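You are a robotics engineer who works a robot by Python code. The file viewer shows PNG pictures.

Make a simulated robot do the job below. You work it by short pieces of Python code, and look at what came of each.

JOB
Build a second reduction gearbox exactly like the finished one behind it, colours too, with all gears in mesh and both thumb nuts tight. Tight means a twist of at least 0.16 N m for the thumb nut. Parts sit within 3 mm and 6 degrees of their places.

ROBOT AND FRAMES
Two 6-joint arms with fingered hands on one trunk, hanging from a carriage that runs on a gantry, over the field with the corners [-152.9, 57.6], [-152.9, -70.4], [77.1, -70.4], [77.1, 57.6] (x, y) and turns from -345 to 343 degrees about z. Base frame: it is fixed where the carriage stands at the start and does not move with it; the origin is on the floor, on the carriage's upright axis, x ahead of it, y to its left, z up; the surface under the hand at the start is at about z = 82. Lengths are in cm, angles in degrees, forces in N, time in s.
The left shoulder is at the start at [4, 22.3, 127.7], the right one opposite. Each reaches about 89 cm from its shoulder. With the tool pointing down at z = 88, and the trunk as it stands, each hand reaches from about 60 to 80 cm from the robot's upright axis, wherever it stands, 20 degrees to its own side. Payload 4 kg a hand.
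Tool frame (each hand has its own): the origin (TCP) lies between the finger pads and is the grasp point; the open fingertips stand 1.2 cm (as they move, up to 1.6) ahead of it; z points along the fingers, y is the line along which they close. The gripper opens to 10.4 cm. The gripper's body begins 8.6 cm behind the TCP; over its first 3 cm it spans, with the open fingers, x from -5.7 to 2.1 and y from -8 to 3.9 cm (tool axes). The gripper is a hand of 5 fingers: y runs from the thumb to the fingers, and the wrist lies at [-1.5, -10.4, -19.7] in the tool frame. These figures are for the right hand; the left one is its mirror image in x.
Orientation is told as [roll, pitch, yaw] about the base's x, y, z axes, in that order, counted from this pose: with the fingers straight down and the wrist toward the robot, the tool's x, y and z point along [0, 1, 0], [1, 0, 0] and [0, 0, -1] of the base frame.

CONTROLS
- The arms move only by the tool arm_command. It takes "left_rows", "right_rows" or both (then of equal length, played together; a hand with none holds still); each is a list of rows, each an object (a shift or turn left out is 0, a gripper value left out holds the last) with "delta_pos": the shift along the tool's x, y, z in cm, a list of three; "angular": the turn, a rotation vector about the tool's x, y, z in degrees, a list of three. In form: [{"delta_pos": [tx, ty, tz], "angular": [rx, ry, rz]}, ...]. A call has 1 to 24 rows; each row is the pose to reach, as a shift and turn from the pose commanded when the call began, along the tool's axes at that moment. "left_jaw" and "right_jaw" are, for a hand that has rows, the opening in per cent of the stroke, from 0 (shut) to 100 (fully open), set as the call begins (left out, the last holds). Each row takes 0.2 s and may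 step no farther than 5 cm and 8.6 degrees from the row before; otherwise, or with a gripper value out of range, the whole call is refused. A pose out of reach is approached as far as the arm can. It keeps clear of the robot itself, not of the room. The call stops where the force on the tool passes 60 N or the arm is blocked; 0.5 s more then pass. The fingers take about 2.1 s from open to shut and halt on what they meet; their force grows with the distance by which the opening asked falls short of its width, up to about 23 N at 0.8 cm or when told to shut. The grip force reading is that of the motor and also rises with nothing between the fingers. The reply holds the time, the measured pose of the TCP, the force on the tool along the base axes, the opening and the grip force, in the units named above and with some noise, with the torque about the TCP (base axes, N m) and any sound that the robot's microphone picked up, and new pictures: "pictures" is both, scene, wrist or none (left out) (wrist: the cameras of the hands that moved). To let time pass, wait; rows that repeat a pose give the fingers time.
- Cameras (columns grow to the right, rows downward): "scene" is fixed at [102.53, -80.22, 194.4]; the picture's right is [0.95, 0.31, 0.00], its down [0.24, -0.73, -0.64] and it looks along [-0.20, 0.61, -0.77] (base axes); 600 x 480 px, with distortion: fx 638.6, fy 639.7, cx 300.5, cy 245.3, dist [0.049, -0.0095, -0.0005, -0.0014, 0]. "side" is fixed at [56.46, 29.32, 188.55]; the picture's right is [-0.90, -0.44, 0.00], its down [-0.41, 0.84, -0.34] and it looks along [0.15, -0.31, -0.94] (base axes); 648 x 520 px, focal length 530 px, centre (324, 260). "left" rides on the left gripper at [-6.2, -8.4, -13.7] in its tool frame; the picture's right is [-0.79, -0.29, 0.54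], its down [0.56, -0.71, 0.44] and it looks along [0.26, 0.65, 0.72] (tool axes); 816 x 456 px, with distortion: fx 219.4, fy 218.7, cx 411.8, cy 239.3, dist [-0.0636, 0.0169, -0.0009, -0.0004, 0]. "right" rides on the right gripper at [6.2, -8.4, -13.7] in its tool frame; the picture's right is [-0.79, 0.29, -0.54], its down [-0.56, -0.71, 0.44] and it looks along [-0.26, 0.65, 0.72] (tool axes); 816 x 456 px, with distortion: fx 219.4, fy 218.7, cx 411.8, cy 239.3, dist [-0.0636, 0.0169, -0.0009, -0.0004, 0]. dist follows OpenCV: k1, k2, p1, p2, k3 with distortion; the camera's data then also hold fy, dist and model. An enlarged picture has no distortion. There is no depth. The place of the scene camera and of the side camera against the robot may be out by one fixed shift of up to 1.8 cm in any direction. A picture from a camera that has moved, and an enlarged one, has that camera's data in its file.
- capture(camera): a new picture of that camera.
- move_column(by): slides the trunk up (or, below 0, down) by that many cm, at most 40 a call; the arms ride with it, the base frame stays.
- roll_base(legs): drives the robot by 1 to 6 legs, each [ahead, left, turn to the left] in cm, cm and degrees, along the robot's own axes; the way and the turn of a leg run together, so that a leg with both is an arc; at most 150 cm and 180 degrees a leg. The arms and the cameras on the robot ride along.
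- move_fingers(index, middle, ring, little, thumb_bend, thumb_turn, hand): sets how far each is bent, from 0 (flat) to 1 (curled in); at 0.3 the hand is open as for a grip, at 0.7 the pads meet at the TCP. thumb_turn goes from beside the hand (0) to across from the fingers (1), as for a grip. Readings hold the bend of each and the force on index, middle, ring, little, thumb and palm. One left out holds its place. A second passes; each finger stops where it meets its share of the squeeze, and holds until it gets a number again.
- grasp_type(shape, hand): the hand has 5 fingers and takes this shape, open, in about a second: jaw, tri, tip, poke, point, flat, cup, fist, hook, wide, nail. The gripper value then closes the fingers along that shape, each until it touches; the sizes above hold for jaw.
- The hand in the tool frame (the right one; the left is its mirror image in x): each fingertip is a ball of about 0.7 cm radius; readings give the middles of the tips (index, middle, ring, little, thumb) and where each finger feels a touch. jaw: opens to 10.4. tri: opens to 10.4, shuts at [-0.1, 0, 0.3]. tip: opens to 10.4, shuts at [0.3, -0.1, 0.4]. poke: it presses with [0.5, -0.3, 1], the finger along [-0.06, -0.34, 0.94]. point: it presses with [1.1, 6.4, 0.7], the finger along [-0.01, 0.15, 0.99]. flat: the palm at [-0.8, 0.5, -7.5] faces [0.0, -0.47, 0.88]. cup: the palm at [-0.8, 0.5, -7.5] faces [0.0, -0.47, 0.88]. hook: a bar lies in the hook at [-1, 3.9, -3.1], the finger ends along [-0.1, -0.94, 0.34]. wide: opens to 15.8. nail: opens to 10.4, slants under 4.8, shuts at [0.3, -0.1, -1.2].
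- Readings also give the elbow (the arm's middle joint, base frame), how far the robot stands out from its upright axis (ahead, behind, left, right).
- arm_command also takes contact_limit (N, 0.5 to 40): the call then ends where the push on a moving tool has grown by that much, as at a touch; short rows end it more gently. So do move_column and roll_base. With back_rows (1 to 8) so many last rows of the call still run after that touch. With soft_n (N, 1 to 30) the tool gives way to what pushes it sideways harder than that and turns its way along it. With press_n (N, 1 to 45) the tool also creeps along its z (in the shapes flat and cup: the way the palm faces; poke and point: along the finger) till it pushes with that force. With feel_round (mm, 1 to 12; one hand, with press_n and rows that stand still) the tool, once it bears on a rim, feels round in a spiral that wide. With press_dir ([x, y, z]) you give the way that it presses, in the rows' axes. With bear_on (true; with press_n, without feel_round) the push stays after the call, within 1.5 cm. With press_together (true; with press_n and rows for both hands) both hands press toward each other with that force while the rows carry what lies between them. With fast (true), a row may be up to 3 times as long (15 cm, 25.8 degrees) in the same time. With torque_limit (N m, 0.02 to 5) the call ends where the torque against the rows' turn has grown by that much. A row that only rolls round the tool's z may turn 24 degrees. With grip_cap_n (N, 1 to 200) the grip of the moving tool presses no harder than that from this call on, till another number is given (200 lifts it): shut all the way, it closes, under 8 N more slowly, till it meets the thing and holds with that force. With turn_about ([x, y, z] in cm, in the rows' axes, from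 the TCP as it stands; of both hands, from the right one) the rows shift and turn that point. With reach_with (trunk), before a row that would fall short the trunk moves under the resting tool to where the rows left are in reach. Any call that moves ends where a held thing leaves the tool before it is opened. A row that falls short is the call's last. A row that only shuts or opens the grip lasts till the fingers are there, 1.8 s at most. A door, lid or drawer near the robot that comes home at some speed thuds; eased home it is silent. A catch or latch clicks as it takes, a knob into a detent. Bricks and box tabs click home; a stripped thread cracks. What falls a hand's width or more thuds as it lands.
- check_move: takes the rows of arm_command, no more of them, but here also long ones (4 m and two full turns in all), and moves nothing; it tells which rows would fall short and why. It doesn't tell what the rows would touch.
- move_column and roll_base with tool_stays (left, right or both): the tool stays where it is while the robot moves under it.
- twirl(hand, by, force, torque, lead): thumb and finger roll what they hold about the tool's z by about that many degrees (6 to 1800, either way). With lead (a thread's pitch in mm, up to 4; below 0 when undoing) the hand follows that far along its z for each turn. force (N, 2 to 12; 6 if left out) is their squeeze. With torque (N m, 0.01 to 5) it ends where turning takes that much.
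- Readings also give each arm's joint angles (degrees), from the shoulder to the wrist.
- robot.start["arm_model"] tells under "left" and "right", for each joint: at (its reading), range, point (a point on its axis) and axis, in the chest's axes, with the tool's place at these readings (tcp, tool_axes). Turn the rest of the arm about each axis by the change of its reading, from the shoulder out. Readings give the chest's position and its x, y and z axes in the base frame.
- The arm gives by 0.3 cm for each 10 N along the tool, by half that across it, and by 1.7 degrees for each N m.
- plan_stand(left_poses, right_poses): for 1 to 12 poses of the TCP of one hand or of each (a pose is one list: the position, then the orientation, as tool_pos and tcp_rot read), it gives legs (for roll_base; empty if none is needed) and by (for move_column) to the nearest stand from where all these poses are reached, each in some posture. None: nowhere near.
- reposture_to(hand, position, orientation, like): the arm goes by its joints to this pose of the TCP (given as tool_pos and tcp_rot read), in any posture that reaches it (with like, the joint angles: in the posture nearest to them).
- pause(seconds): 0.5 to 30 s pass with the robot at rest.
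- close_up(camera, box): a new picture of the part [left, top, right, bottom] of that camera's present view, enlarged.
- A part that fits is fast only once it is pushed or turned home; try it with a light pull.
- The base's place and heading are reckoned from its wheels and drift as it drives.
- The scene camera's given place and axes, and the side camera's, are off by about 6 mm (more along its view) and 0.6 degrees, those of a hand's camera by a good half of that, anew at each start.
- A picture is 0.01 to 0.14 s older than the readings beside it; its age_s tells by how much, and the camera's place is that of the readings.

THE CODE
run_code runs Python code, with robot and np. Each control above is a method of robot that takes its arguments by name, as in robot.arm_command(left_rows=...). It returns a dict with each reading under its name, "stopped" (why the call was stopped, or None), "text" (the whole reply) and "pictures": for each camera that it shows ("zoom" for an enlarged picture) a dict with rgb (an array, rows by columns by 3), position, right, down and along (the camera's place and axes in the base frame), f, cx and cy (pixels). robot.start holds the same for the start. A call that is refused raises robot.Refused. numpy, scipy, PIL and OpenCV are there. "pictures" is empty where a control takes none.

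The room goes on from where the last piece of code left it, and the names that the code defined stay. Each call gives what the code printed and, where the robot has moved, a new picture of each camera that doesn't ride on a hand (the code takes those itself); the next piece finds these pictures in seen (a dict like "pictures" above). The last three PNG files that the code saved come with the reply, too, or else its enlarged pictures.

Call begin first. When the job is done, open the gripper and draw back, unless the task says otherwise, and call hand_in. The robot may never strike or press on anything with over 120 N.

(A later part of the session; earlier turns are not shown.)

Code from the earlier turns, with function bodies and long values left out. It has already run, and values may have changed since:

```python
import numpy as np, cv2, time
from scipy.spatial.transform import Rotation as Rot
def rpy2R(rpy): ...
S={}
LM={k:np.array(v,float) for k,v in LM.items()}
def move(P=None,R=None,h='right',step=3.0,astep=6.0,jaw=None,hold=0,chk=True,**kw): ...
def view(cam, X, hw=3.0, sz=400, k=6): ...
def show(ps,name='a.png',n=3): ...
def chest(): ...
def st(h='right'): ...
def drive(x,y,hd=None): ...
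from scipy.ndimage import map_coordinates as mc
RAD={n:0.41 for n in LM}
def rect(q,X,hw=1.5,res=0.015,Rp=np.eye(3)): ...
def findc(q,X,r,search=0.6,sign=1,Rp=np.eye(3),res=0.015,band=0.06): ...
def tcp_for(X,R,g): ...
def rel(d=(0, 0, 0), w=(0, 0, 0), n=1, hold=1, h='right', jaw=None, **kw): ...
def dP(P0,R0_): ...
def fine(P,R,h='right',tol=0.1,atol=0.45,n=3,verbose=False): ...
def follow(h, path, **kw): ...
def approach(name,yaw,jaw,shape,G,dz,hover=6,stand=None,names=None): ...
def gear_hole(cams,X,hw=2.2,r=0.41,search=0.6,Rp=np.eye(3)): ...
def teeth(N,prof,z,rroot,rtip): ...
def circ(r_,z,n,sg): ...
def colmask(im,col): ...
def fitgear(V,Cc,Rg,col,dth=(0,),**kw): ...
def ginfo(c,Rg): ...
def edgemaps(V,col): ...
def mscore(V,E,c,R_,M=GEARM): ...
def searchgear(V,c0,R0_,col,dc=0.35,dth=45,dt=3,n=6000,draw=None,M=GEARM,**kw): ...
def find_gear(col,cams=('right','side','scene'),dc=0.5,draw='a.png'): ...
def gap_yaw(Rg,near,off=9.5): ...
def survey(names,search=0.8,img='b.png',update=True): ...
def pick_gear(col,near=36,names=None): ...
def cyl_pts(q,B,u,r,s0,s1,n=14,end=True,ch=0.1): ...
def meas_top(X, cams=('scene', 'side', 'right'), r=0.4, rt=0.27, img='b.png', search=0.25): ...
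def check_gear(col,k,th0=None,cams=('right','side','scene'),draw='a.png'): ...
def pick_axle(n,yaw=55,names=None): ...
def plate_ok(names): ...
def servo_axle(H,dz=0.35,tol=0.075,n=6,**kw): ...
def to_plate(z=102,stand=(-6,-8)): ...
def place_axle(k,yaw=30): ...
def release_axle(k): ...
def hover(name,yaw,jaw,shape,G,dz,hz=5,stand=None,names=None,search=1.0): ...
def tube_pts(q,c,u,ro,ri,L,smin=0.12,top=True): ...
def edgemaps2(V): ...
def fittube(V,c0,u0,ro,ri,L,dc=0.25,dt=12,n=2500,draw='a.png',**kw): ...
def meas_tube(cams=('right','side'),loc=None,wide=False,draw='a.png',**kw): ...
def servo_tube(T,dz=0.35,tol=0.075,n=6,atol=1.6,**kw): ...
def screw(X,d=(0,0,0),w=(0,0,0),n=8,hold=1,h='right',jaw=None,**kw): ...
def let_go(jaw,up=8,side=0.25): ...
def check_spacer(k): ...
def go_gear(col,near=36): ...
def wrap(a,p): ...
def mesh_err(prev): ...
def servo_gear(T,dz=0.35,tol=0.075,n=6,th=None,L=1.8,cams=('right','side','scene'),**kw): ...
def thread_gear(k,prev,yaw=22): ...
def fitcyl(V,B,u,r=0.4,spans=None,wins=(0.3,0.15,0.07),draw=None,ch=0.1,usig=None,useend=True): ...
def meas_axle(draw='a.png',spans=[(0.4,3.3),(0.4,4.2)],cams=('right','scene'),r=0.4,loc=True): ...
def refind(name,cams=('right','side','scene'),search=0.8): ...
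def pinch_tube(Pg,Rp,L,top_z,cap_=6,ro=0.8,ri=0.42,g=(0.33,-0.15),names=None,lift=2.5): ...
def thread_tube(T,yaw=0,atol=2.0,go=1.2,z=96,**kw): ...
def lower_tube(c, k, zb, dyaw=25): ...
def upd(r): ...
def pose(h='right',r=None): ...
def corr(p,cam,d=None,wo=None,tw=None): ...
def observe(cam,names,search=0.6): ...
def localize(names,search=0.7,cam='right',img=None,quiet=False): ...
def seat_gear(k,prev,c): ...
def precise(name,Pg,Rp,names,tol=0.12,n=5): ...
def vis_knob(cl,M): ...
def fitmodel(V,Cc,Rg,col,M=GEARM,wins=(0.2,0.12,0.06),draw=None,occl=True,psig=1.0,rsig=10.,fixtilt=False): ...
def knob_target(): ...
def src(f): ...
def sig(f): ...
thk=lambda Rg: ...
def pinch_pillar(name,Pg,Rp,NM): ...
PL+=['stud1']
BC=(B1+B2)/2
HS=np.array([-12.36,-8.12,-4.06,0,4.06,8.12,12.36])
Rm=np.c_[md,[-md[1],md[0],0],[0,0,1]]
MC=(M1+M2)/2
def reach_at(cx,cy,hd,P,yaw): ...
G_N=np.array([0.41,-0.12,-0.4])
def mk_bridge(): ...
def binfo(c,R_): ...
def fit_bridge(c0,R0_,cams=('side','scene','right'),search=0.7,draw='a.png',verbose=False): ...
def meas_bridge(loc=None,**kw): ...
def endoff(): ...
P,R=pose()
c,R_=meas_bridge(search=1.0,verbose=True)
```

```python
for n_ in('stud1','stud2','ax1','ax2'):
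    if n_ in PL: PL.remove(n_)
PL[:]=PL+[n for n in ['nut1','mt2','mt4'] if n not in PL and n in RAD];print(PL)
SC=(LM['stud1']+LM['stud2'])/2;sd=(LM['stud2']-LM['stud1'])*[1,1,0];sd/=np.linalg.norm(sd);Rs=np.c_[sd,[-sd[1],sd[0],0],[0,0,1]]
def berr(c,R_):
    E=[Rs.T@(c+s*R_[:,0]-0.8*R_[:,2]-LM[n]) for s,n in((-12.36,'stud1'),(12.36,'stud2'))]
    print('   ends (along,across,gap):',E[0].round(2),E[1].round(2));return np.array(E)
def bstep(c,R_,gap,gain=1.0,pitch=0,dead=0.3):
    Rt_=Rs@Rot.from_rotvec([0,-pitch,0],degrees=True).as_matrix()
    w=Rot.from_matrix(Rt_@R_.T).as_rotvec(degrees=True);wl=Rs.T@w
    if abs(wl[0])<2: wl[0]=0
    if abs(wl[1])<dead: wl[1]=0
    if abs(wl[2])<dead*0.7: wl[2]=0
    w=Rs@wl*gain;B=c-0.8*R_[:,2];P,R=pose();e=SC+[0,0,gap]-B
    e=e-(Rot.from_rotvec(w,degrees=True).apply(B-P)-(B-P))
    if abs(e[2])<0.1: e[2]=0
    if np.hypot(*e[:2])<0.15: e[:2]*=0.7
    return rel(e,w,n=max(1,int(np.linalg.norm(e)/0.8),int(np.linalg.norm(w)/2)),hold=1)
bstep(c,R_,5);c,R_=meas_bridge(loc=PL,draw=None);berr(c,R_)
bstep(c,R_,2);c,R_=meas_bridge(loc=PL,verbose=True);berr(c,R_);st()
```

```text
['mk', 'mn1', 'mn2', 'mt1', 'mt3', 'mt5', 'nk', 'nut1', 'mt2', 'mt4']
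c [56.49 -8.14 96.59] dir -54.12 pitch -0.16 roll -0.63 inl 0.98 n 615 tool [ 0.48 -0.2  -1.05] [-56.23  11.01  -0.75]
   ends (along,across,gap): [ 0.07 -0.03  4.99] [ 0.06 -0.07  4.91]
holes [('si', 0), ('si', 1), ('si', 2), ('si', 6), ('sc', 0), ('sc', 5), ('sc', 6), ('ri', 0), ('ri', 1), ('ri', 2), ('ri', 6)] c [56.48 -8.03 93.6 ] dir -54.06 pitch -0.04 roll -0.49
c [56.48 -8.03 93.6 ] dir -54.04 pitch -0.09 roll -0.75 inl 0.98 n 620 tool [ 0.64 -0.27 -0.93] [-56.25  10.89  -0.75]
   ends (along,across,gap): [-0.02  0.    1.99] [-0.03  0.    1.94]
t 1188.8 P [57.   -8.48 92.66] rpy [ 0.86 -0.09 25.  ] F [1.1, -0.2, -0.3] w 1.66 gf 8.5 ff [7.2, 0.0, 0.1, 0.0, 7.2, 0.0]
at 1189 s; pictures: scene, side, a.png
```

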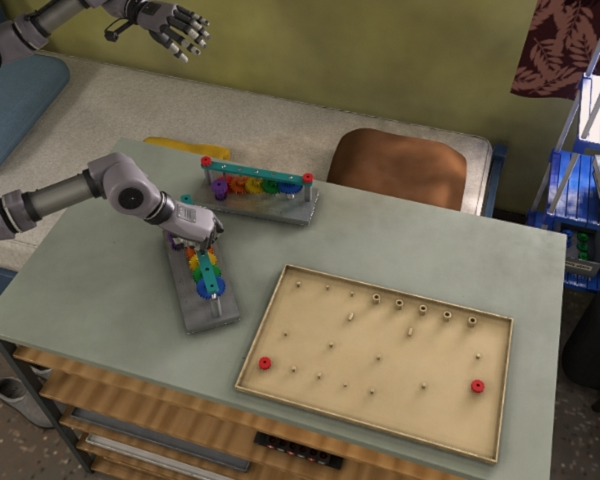

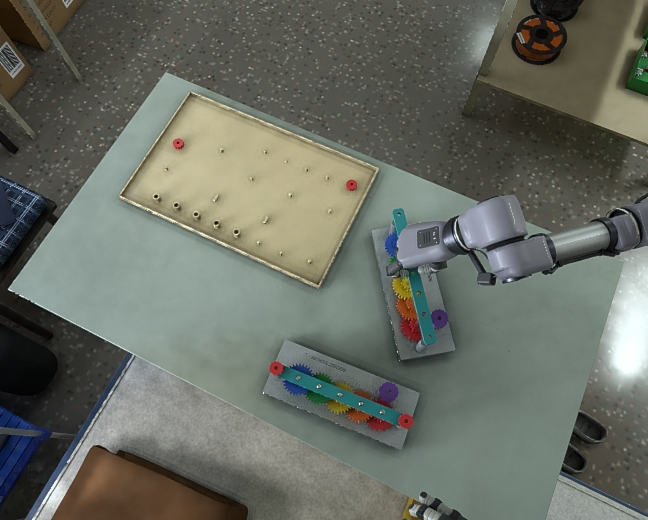

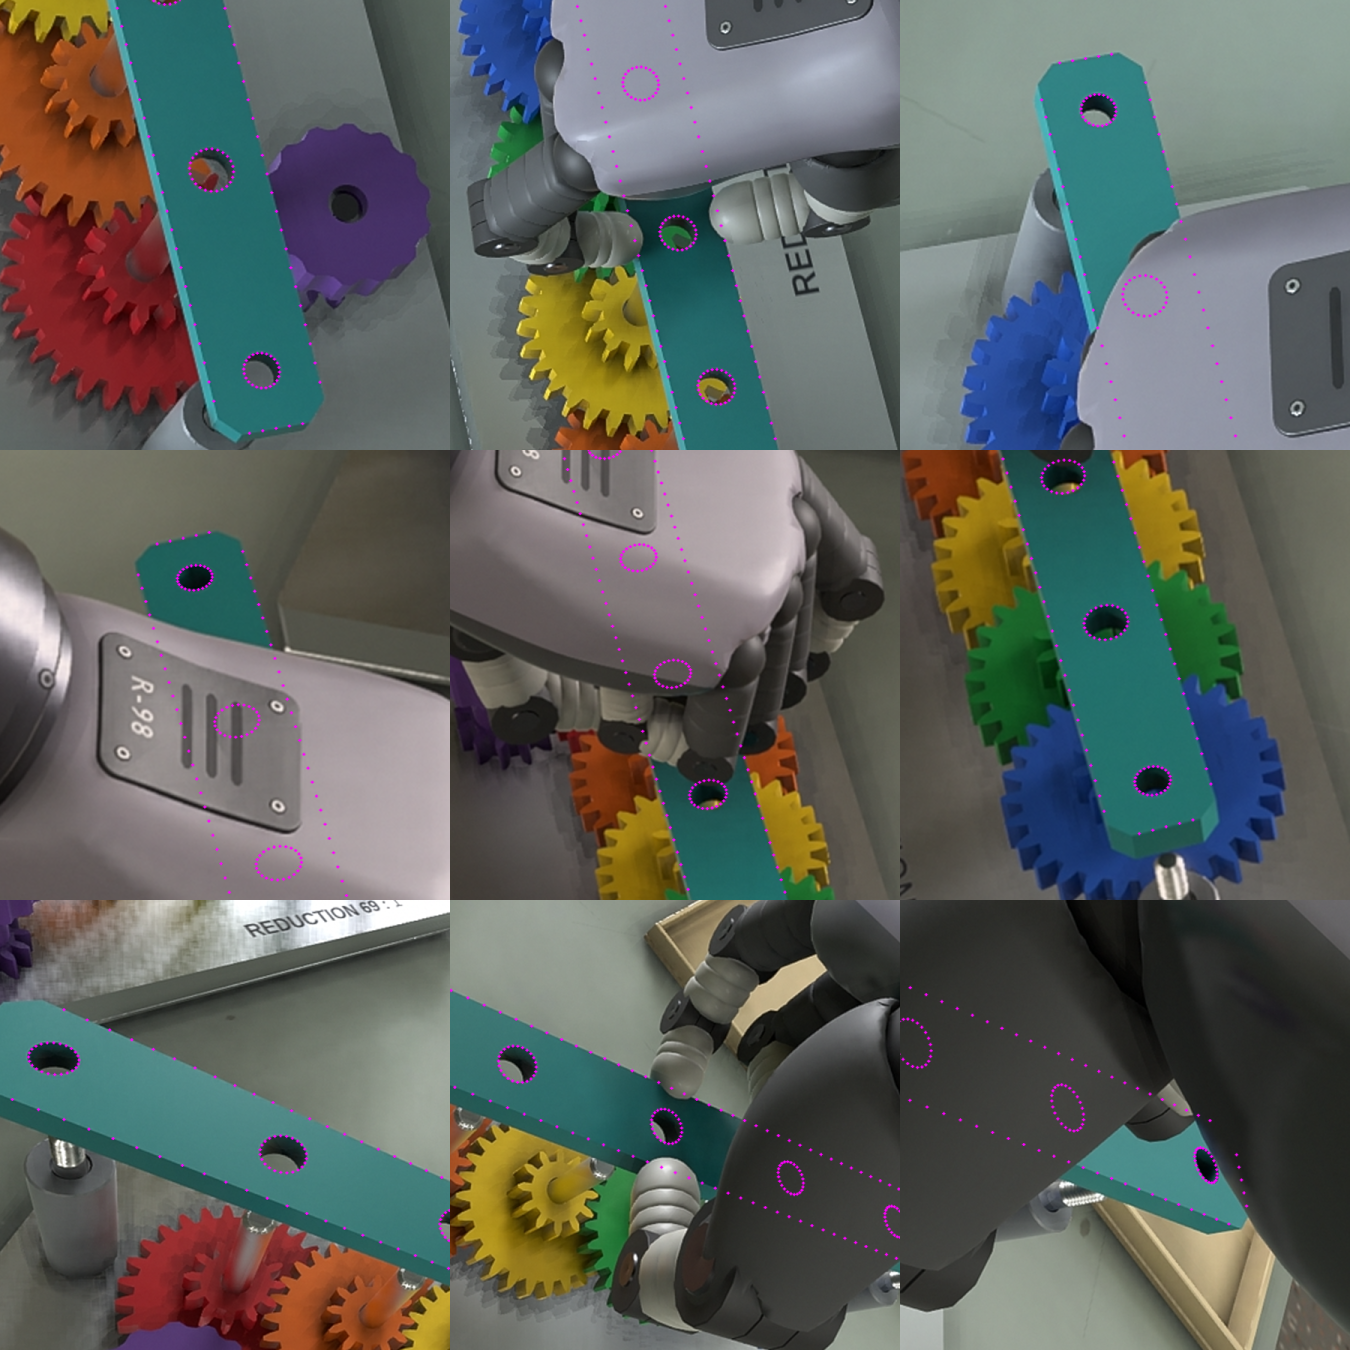

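```python
ok=False
for i in range(7):
    bstep(c,R_,0.25);c,R_=meas_bridge(loc=PL,draw=None,search=0.6);E=berr(c,R_)
    if np.hypot(E[:,0],E[:,1]).max()<0.085 and E[:,2].max()<0.45 and E[:,2].min()>0: ok=True;break
print(ok)
if ok:
    r=rel((0,0,-(E[:,2].mean()+0.42)),n=4,hold=1,contact_limit=2);st();print(r['stopped'])
    c,R_=meas_bridge(loc=PL,search=0.6);E=berr(c,R_)
show([view('left',LM[n],3,450) for n in('stud1','ax3','stud2')],'b.png',3)
```

```text
c [56.5  -8.   91.93] dir -54.06 pitch -0.06 roll -0.86 inl 0.97 n 603 tool [ 0.53 -0.27 -1.21] [-56.22  11.04  -0.75]
   ends (along,across,gap): [-0.04  0.05  0.31] [-0.05  0.04  0.27]
True
t 1191.0 P [57.05 -8.39 90.11] rpy [ 0.9  -0.2  24.83] F [-0.8, -0.4, -0.3] w 1.66 gf 7.8 ff [7.1, 0.0, 0.0, 0.1, 7.1, 0.0]
None
c [56.5  -8.   91.23] dir -54.06 pitch -0.04 roll -0.89 inl 0.97 n 614 tool [ 0.58 -0.19 -0.99] [-56.24  10.92  -0.79]
   ends (along,across,gap): [-0.04  0.04 -0.39] [-0.05  0.03 -0.42]
at 1191 s; pictures: scene, side, a.png, b.png
```

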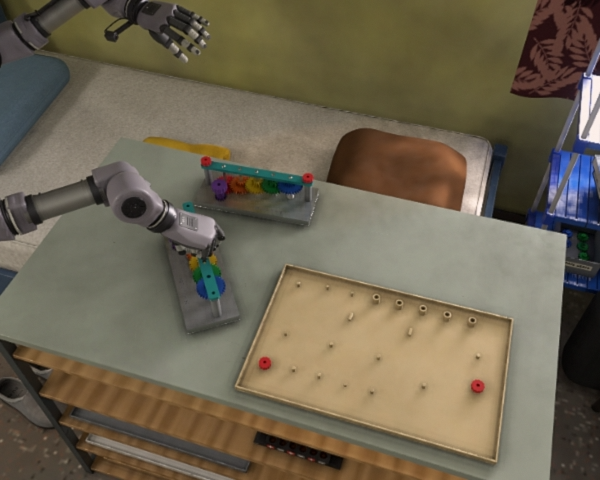

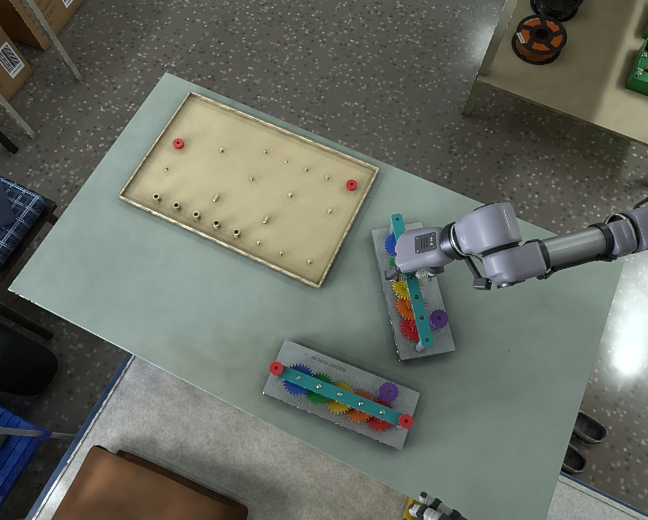

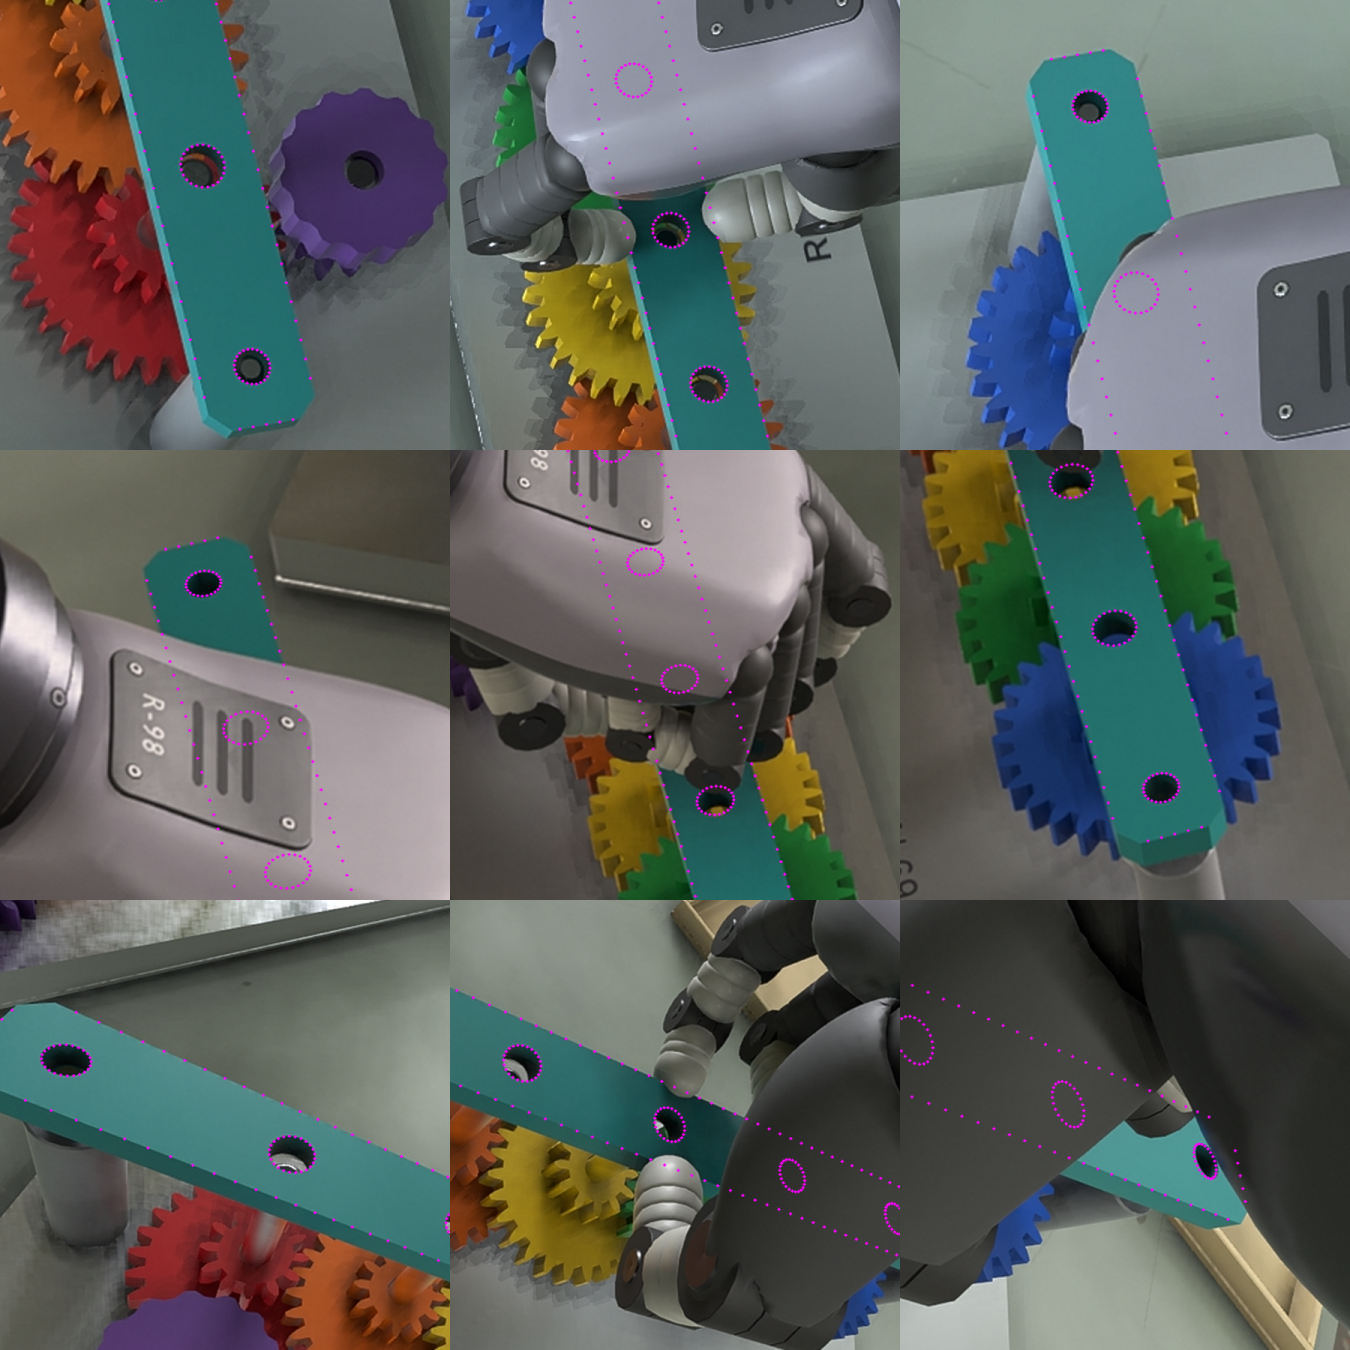

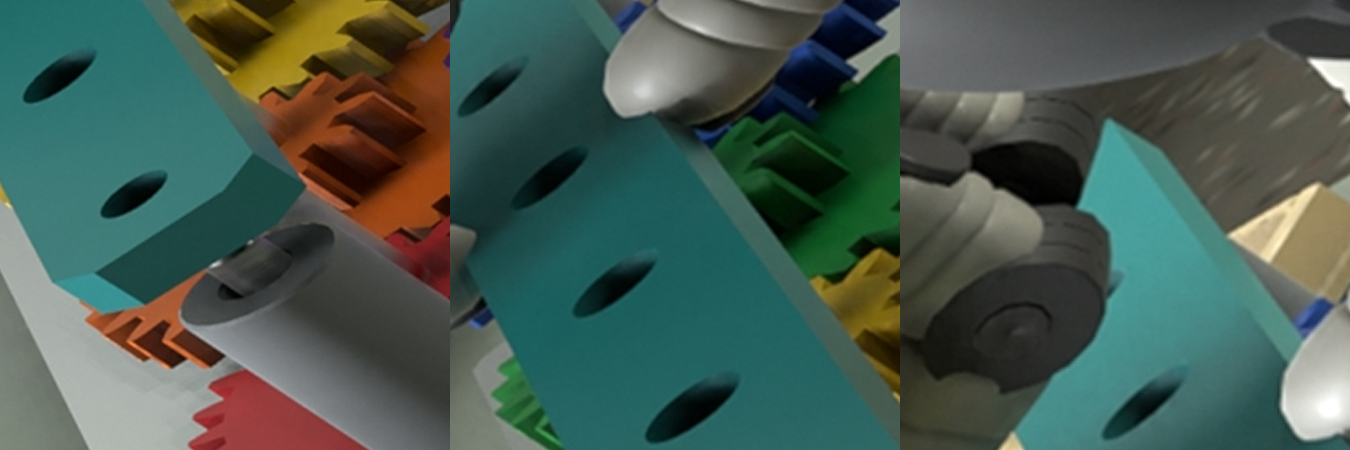

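```python
r=rel((0,0,-1.3),n=12,hold=2,contact_limit=2.5);st();print(r['stopped'])
c,R_=meas_bridge(loc=PL,search=0.6);E=berr(c,R_)
show([view('left',LM[n],3,450) for n in('stud1','ax3','stud2')],'b.png',3)
```

```text
t 1194.0 P [56.9  -8.35 89.  ] rpy [ 0.8  -0.1  25.06] F [-1.0, -0.1, 2.2] w 1.7 gf 8.0 ff [7.3, 0.0, 0.0, 0.0, 7.5, 0.1]
None
c [56.52 -8.03 90.07] dir -54.00 pitch 0.04 roll -0.50 inl 0.86 n 504 tool [ 0.49 -0.18 -1.17] [-56.25  10.9   -0.77]
   ends (along,across,gap): [-0.    0.03 -1.57] [-0.01  0.04 -1.57]
at 1194 s; pictures: scene, side, a.png, b.png
```

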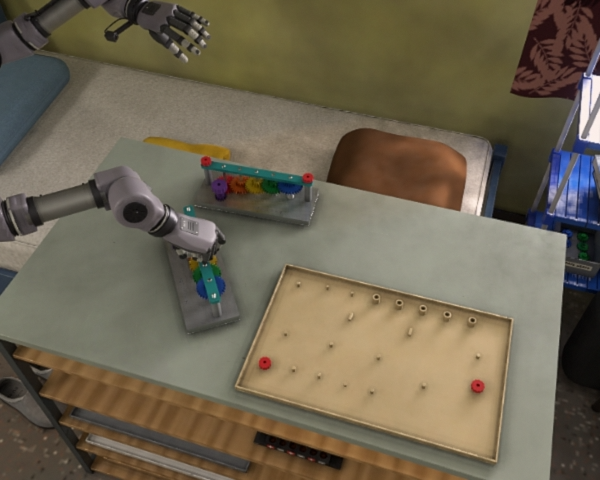

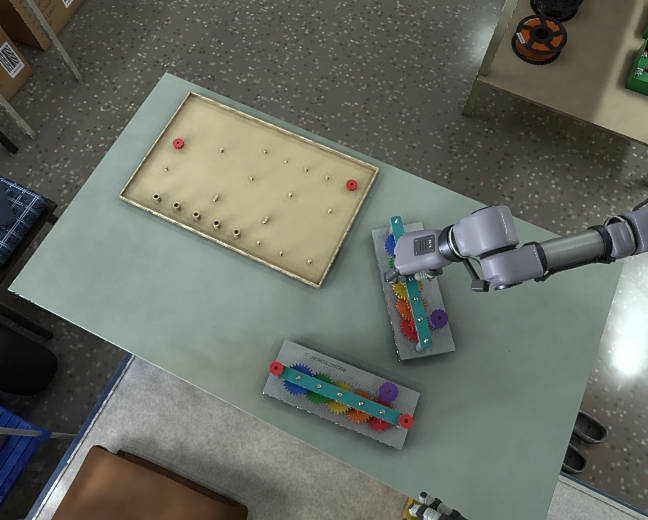

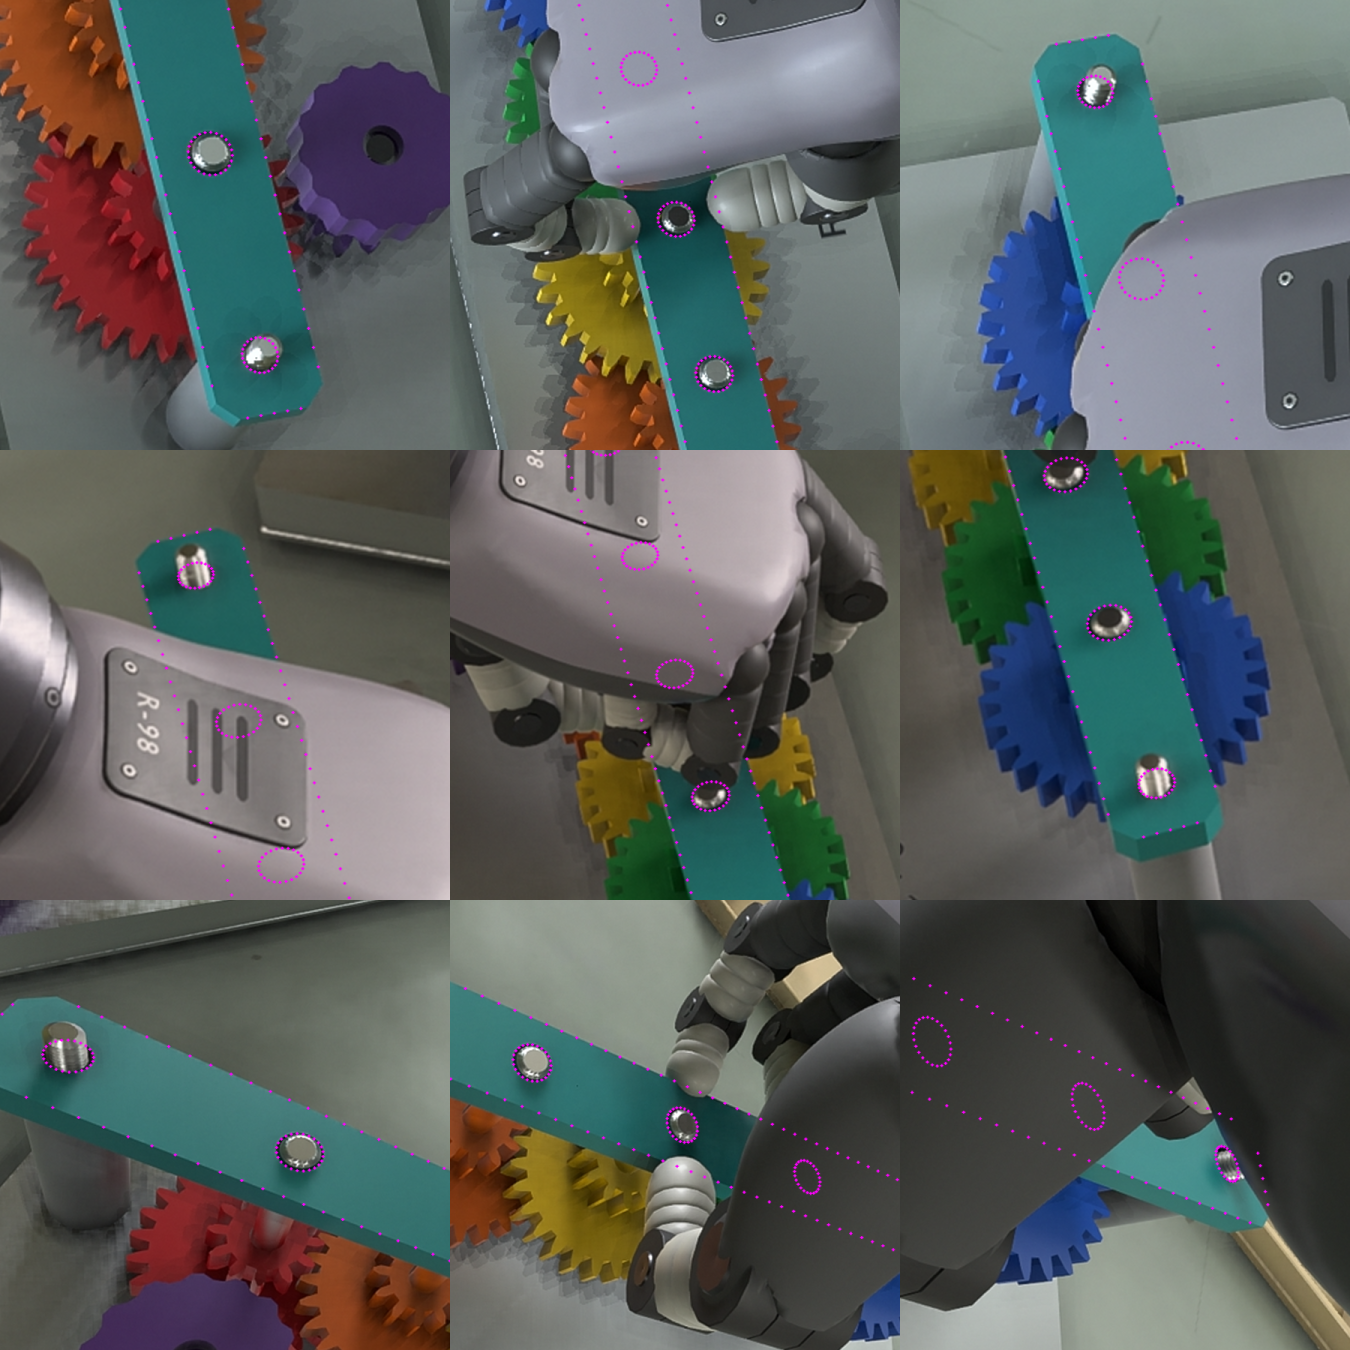

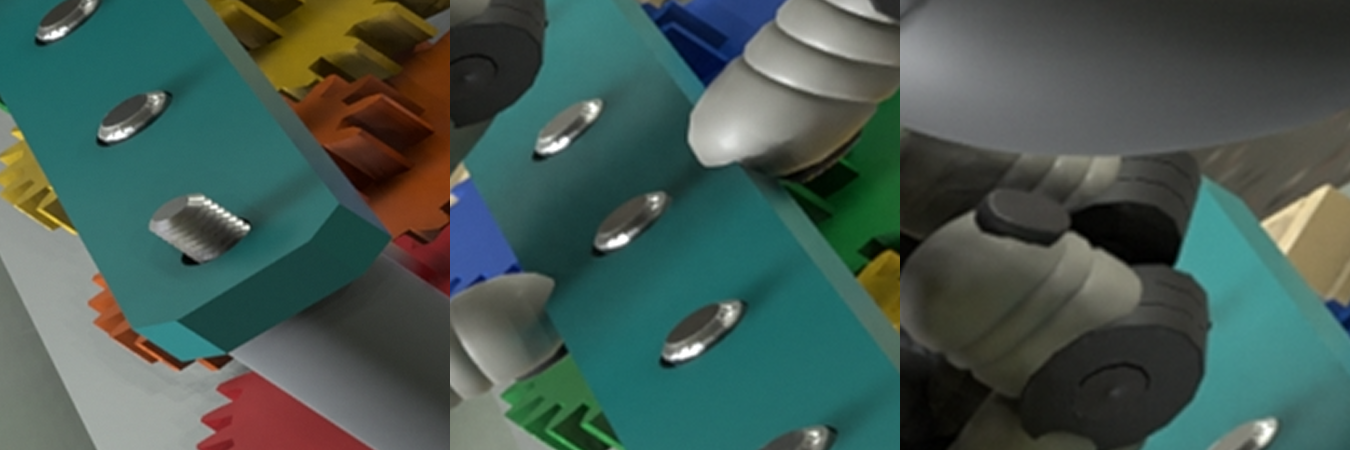

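```python
r=rel(jaw=33,hold=6);st()
r=rel((0,0,7),n=10,hold=0,contact_limit=4);assert not r['stopped']
move([72,-4,103],[0,0,25],step=2,hold=2)
PL+=['ax1','ax2','stud1','stud2'];localize(PL)
c,R_,inl,nin=fit_bridge(np.array([SC[0],SC[1],90.05]),Rs,cams=('side','scene'),search=0.2,draw='a.png');print('mine',binfo(c,R_),inl,nin)
c2,R2,inl,nin=fit_bridge(MC.copy(),Rm,cams=('side','scene'),search=0.2,draw=None);print('model',binfo(c2,R2),inl,nin)
plate_ok(['stud1','nk','ax1','stud2'])
survey(['nut1','nut2'],update=False,img='c.png')
show([view(k,LM[n]-[0,0,0.5],2.2,450) for n in('nut1','mn2') for k in('right','scene','side')],'b.png',3)
```

```text
t 1196.6 P [56.79 -8.42 88.86] rpy [ 0.9  -0.2  24.94] F [-0.2, 1.4, -0.1] w 3.51 gf 0.0 ff [0.0, 0.0, 0.1, 0.0, 0.0, 0.0]
loc shift [0.09 0.03 0.05 0.05 0.   0.01] good ['mn2', 'mt3', 'mt5', 'nut1', 'mt2', 'mt4'] bad []
mine c [56.49 -8.04 90.06] dir -54.02 pitch 0.08 roll -0.60 0.7953795379537953 482
model c [59.48 18.01 91.72] dir 3.09 pitch -8.74 roll -6.50 0.8416988416988417 218
plate check [[0.0, 0.0, 0.0], [-0.01, 0.0, 0.0], [0.01, -0.03, 0.0]]
nut1 [ 76.78 -25.35  83.24] moved [-0. -0.  0.] 1 
nut2 [117.12 -17.65  83.24] moved [-0. -0.  0.] 2 [ 0. -0.  0.]
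at 1202 s; pictures: scene, side, a.png, c.png, b.png
```

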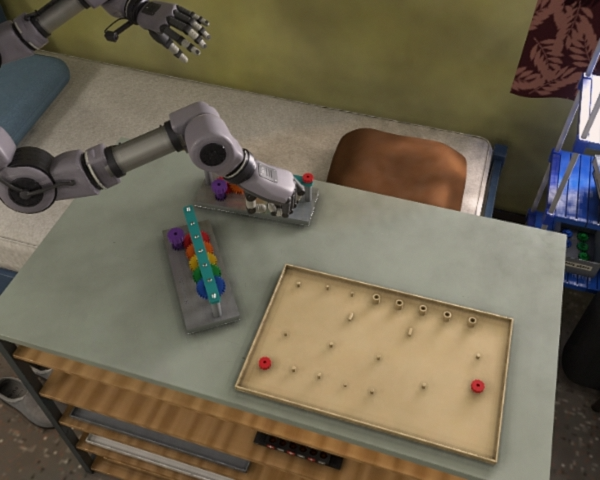

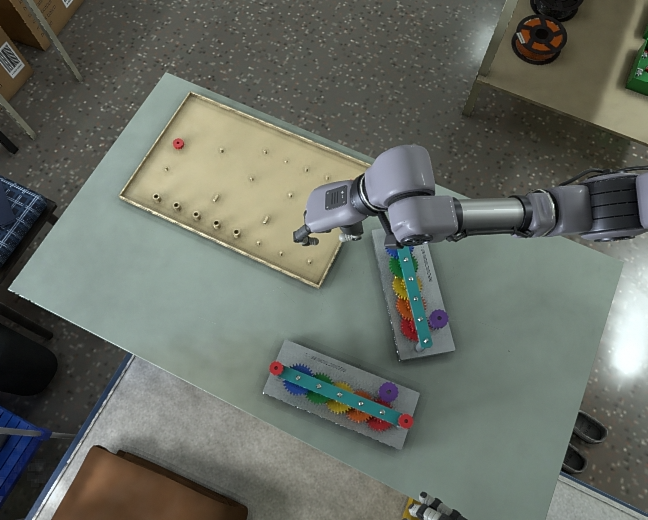

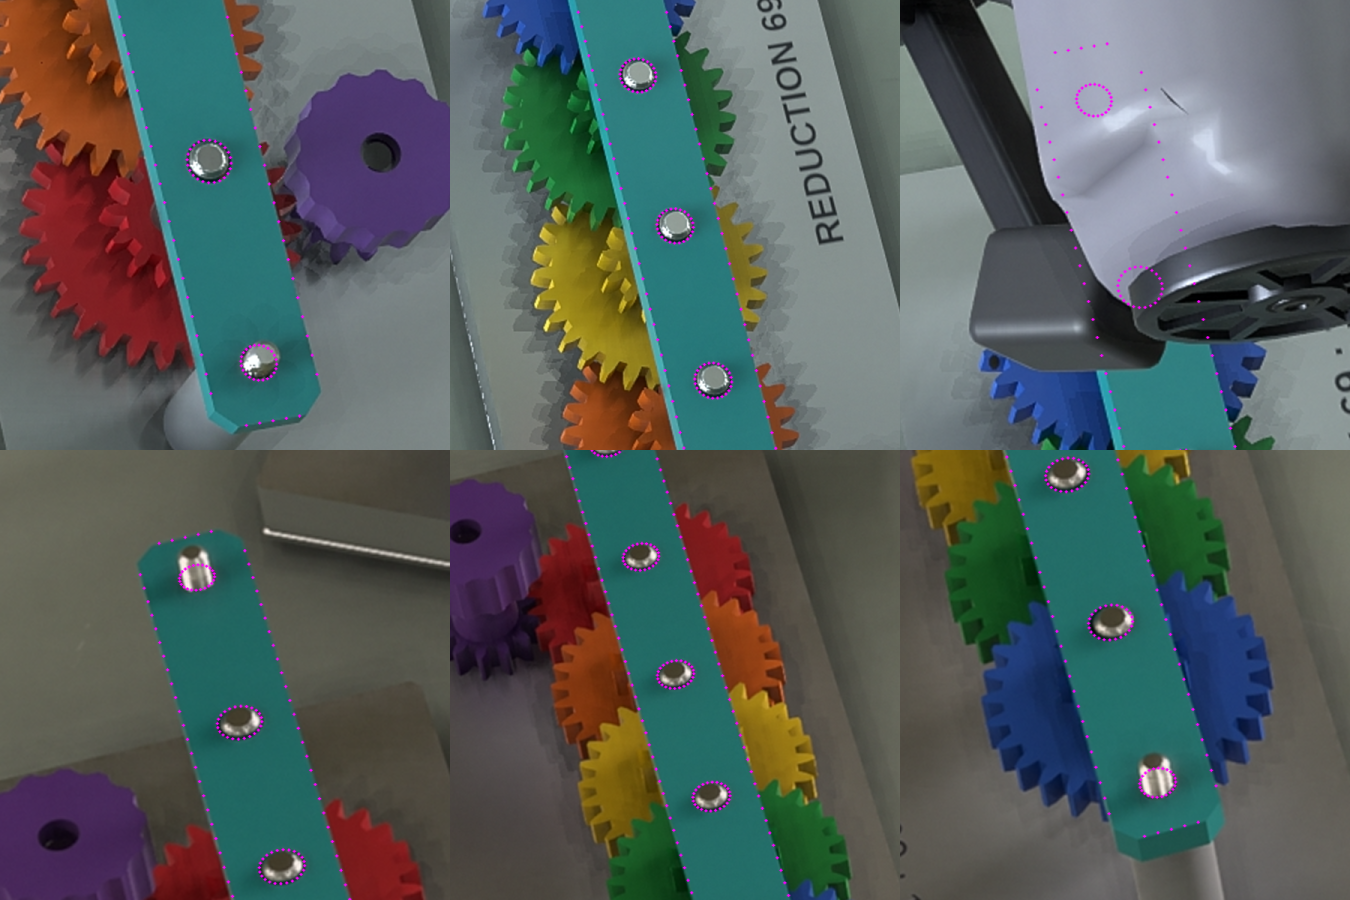

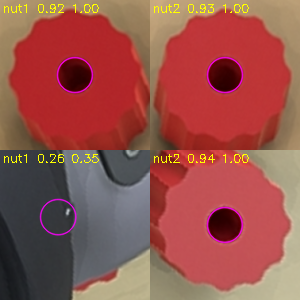

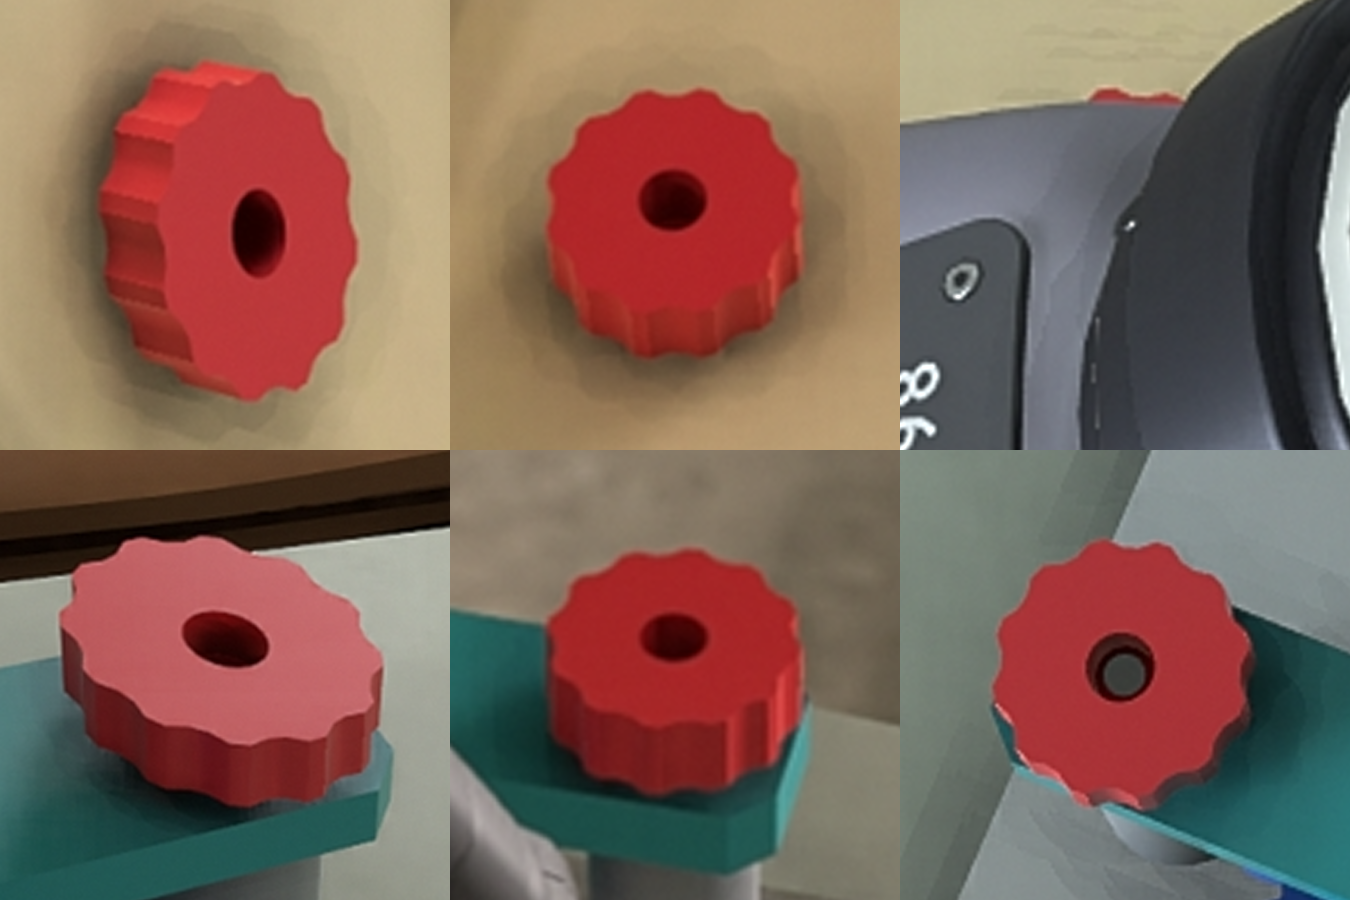

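```python
q=view('side',LM['nut2'],2.0,600);im=rect(q,LM['nut2'],1.6,0.005);q2=view('scene',LM['nut2'],2.0,600);im2=rect(q2,LM['nut2'],1.6,0.005)
def prof(im):
    n=im.shape[0]//2;g=cv2.GaussianBlur(im.astype(np.float32),(0,0),2);an=np.radians(np.arange(0,360,1.));rs=np.arange(1.0,1.4,0.005)
    pr=np.stack([mc(g[...,k],[n-np.outer(np.sin(an),rs)/0.005,n+np.outer(np.cos(an),rs)/0.005],order=1) for k in range(3)],-1)
    return rs[np.linalg.norm(np.gradient(pr,axis=1),axis=2).argmax(1)]
p1=prof(im);F=np.fft.rfft(p1)/360;print('mean',F[0].real,[(k,round(2*abs(F[k]),3),round(-np.degrees(np.angle(F[k]))/k,1)) for k in(1,10,11,12,13,14,24,36)]);print(np.percentile(p1,[5,50,95]))
show([im,im2],'a.png',2)
print(S["right joints allow a turn about the tool's z of"])
for n_ in('stud1','stud2'):
  for stand in[(-6,-8),(0,-18),(0,-28),(-10,-2)]:
    print(n_,stand,[(yw,int(m) if e<0.1 else 'X') for yw in(110,90,60,26,-20,-60,-90) for q,e,m in[reach_at(*stand,40,LM[n_]+[0,0,0.3],yw)]])
for stand in[(14,-28),(18,-34)]:
    print('nut1',stand,[(yw,int(m) if e<0.1 else 'X') for yw in(80,65) for q,e,m in[reach_at(*stand,40,LM['nut1']-[0,0,1],yw)]])
```

```text
mean 1.2254861111111064 [(1, np.float64(0.024), np.float64(120.1)), (10, np.float64(0.01), np.float64(6.7)), (11, np.float64(0.002), np.float64(10.7)), (12, np.float64(0.043), np.float64(-0.3)), (13, np.float64(0.002), np.float64(-9.4)), (14, np.float64(0.007), np.float64(-3.5)), (24, np.float64(0.001), np.float64(-3.3)), (36, np.float64(0.003), np.float64(-3.8))]
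[1.16 1.22 1.34]
[90.0, -70.0]
stud1 (-6, -8) [(110, 28), (90, 37), (60, 30), (26, 20), (-20, 11), (-60, 11), (-90, 6)]
stud1 (0, -18) [(110, 21), (90, 19), (60, 11), (26, 2), (-20, 'X'), (-60, 0), (-90, 3)]
stud1 (0, -28) [(110, 13), (90, 10), (60, 3), (26, 'X'), (-20, 'X'), (-60, 'X'), (-90, 'X')]
stud1 (-10, -2) [(110, 29), (90, 41), (60, 43), (26, 32), (-20, 21), (-60, 19), (-90, 7)]
stud2 (-6, -8) [(110, 28), (90, 41), (60, 62), (26, 58), (-20, 45), (-60, 28), (-90, 18)]
stud2 (0, -18) [(110, 29), (90, 42), (60, 51), (26, 41), (-20, 30), (-60, 22), (-90, 11)]
stud2 (0, -28) [(110, 30), (90, 40), (60, 36), (26, 28), (-20, 20), (-60, 18), (-90, 10)]
stud2 (-10, -2) [(110, 'X'), (90, 'X'), (60, 58), (26, 64), (-20, 53), (-60, 34), (-90, 27)]
nut1 (14, -28) [(80, 44), (65, 42)]
nut1 (18, -34) [(80, 36), (65, 34)]
at 1202 s; pictures: a.png
```

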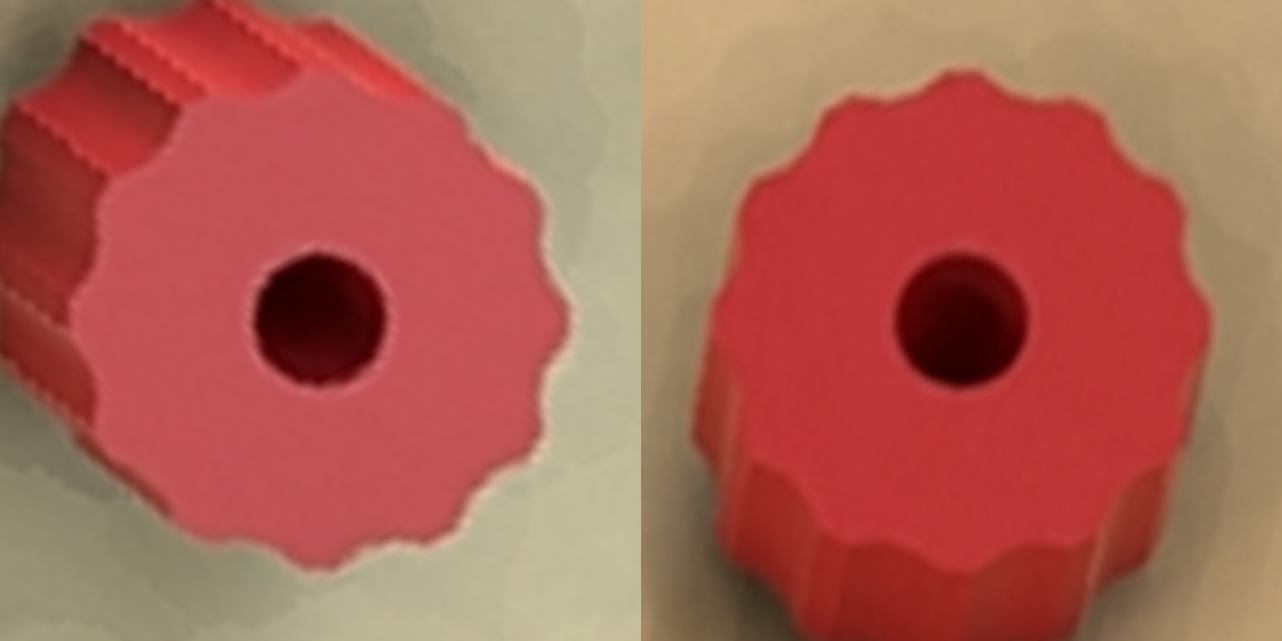

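```python
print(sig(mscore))
def mk_nut():
    a=np.radians(np.arange(0,360,3.75));r_=1.193+0.047*np.cos(12*a)+0.008*np.cos(24*a);dr=-0.047*12*np.sin(12*a)-0.008*24*np.sin(24*a)
    X=np.c_[r_*np.cos(a),r_*np.sin(a),0*a];N=np.c_[r_*np.cos(a)+dr*np.sin(a),r_*np.sin(a)-dr*np.cos(a),0*a];N/=np.linalg.norm(N,axis=1)[:,None]
    b=np.radians(np.arange(0,360,12.));X=np.r_[X,np.c_[0.33*np.cos(b),0.33*np.sin(b),0*b]];N=np.r_[N,np.c_[-np.cos(b),-np.sin(b),0*b]]
    return X,N
NUTM=mk_nut()
NM=['k2','k3','k4','k5','nut2','stud2','stud1','ax1','ax2','mn2','mt5','mt3','nk']
X=LM['nut1'].copy()
C,_=chest();move([C[0]+63,C[1]+4,101],[0,0,50],step=2,astep=5,jaw=35)
drive(14,-28)
Rp=rpy2R([0,0,65.5]);Pg=tcp_for([X[0],X[1],82.0+0.2],Rp,G_N);print(Pg)
move(Pg+[0,0,10],Rp,step=2,hold=2);localize(NM,img='c.png');refind('nut1');X=LM['nut1'].copy();Pg=tcp_for([X[0],X[1],82.2],Rp,G_N)
V=[view(k,X-[0,0,0.3],2.2,500) for k in('right','side','scene')]
c,Rg,inl,sc=searchgear(V,X,np.eye(3),'red',dc=0.1,dt=1,dth=15,n=1500,draw='b.png',M=NUTM);print(ginfo(c,Rg),inl,sc)
move(Pg+[0,0,3],Rp,step=1.5,hold=2);localize(NM+['nut1'],search=0.4);fine(Pg+[0,0,3],Rp);st()
show([view(k,X+[0,0,1],7,450) for k in('right','scene','side','left')],'a.png',4)
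```

```text
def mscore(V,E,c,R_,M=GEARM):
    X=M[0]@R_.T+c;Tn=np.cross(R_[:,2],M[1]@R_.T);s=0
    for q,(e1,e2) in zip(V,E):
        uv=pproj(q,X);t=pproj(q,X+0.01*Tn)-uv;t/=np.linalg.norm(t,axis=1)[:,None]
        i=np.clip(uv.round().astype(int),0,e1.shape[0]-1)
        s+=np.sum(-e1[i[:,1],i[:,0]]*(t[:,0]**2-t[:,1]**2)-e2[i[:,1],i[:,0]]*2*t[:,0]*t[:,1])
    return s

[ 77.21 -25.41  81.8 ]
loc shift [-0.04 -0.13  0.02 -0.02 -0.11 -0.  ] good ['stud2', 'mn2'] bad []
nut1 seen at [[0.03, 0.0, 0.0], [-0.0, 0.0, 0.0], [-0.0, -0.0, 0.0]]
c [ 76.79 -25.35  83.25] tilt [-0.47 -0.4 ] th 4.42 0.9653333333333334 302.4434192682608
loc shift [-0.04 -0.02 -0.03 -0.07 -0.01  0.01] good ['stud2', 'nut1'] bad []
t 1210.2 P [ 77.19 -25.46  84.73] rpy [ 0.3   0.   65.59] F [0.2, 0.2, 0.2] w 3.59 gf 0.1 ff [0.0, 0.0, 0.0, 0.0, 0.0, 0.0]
at 1210 s; pictures: scene, side, c.png, b.png, a.png
```

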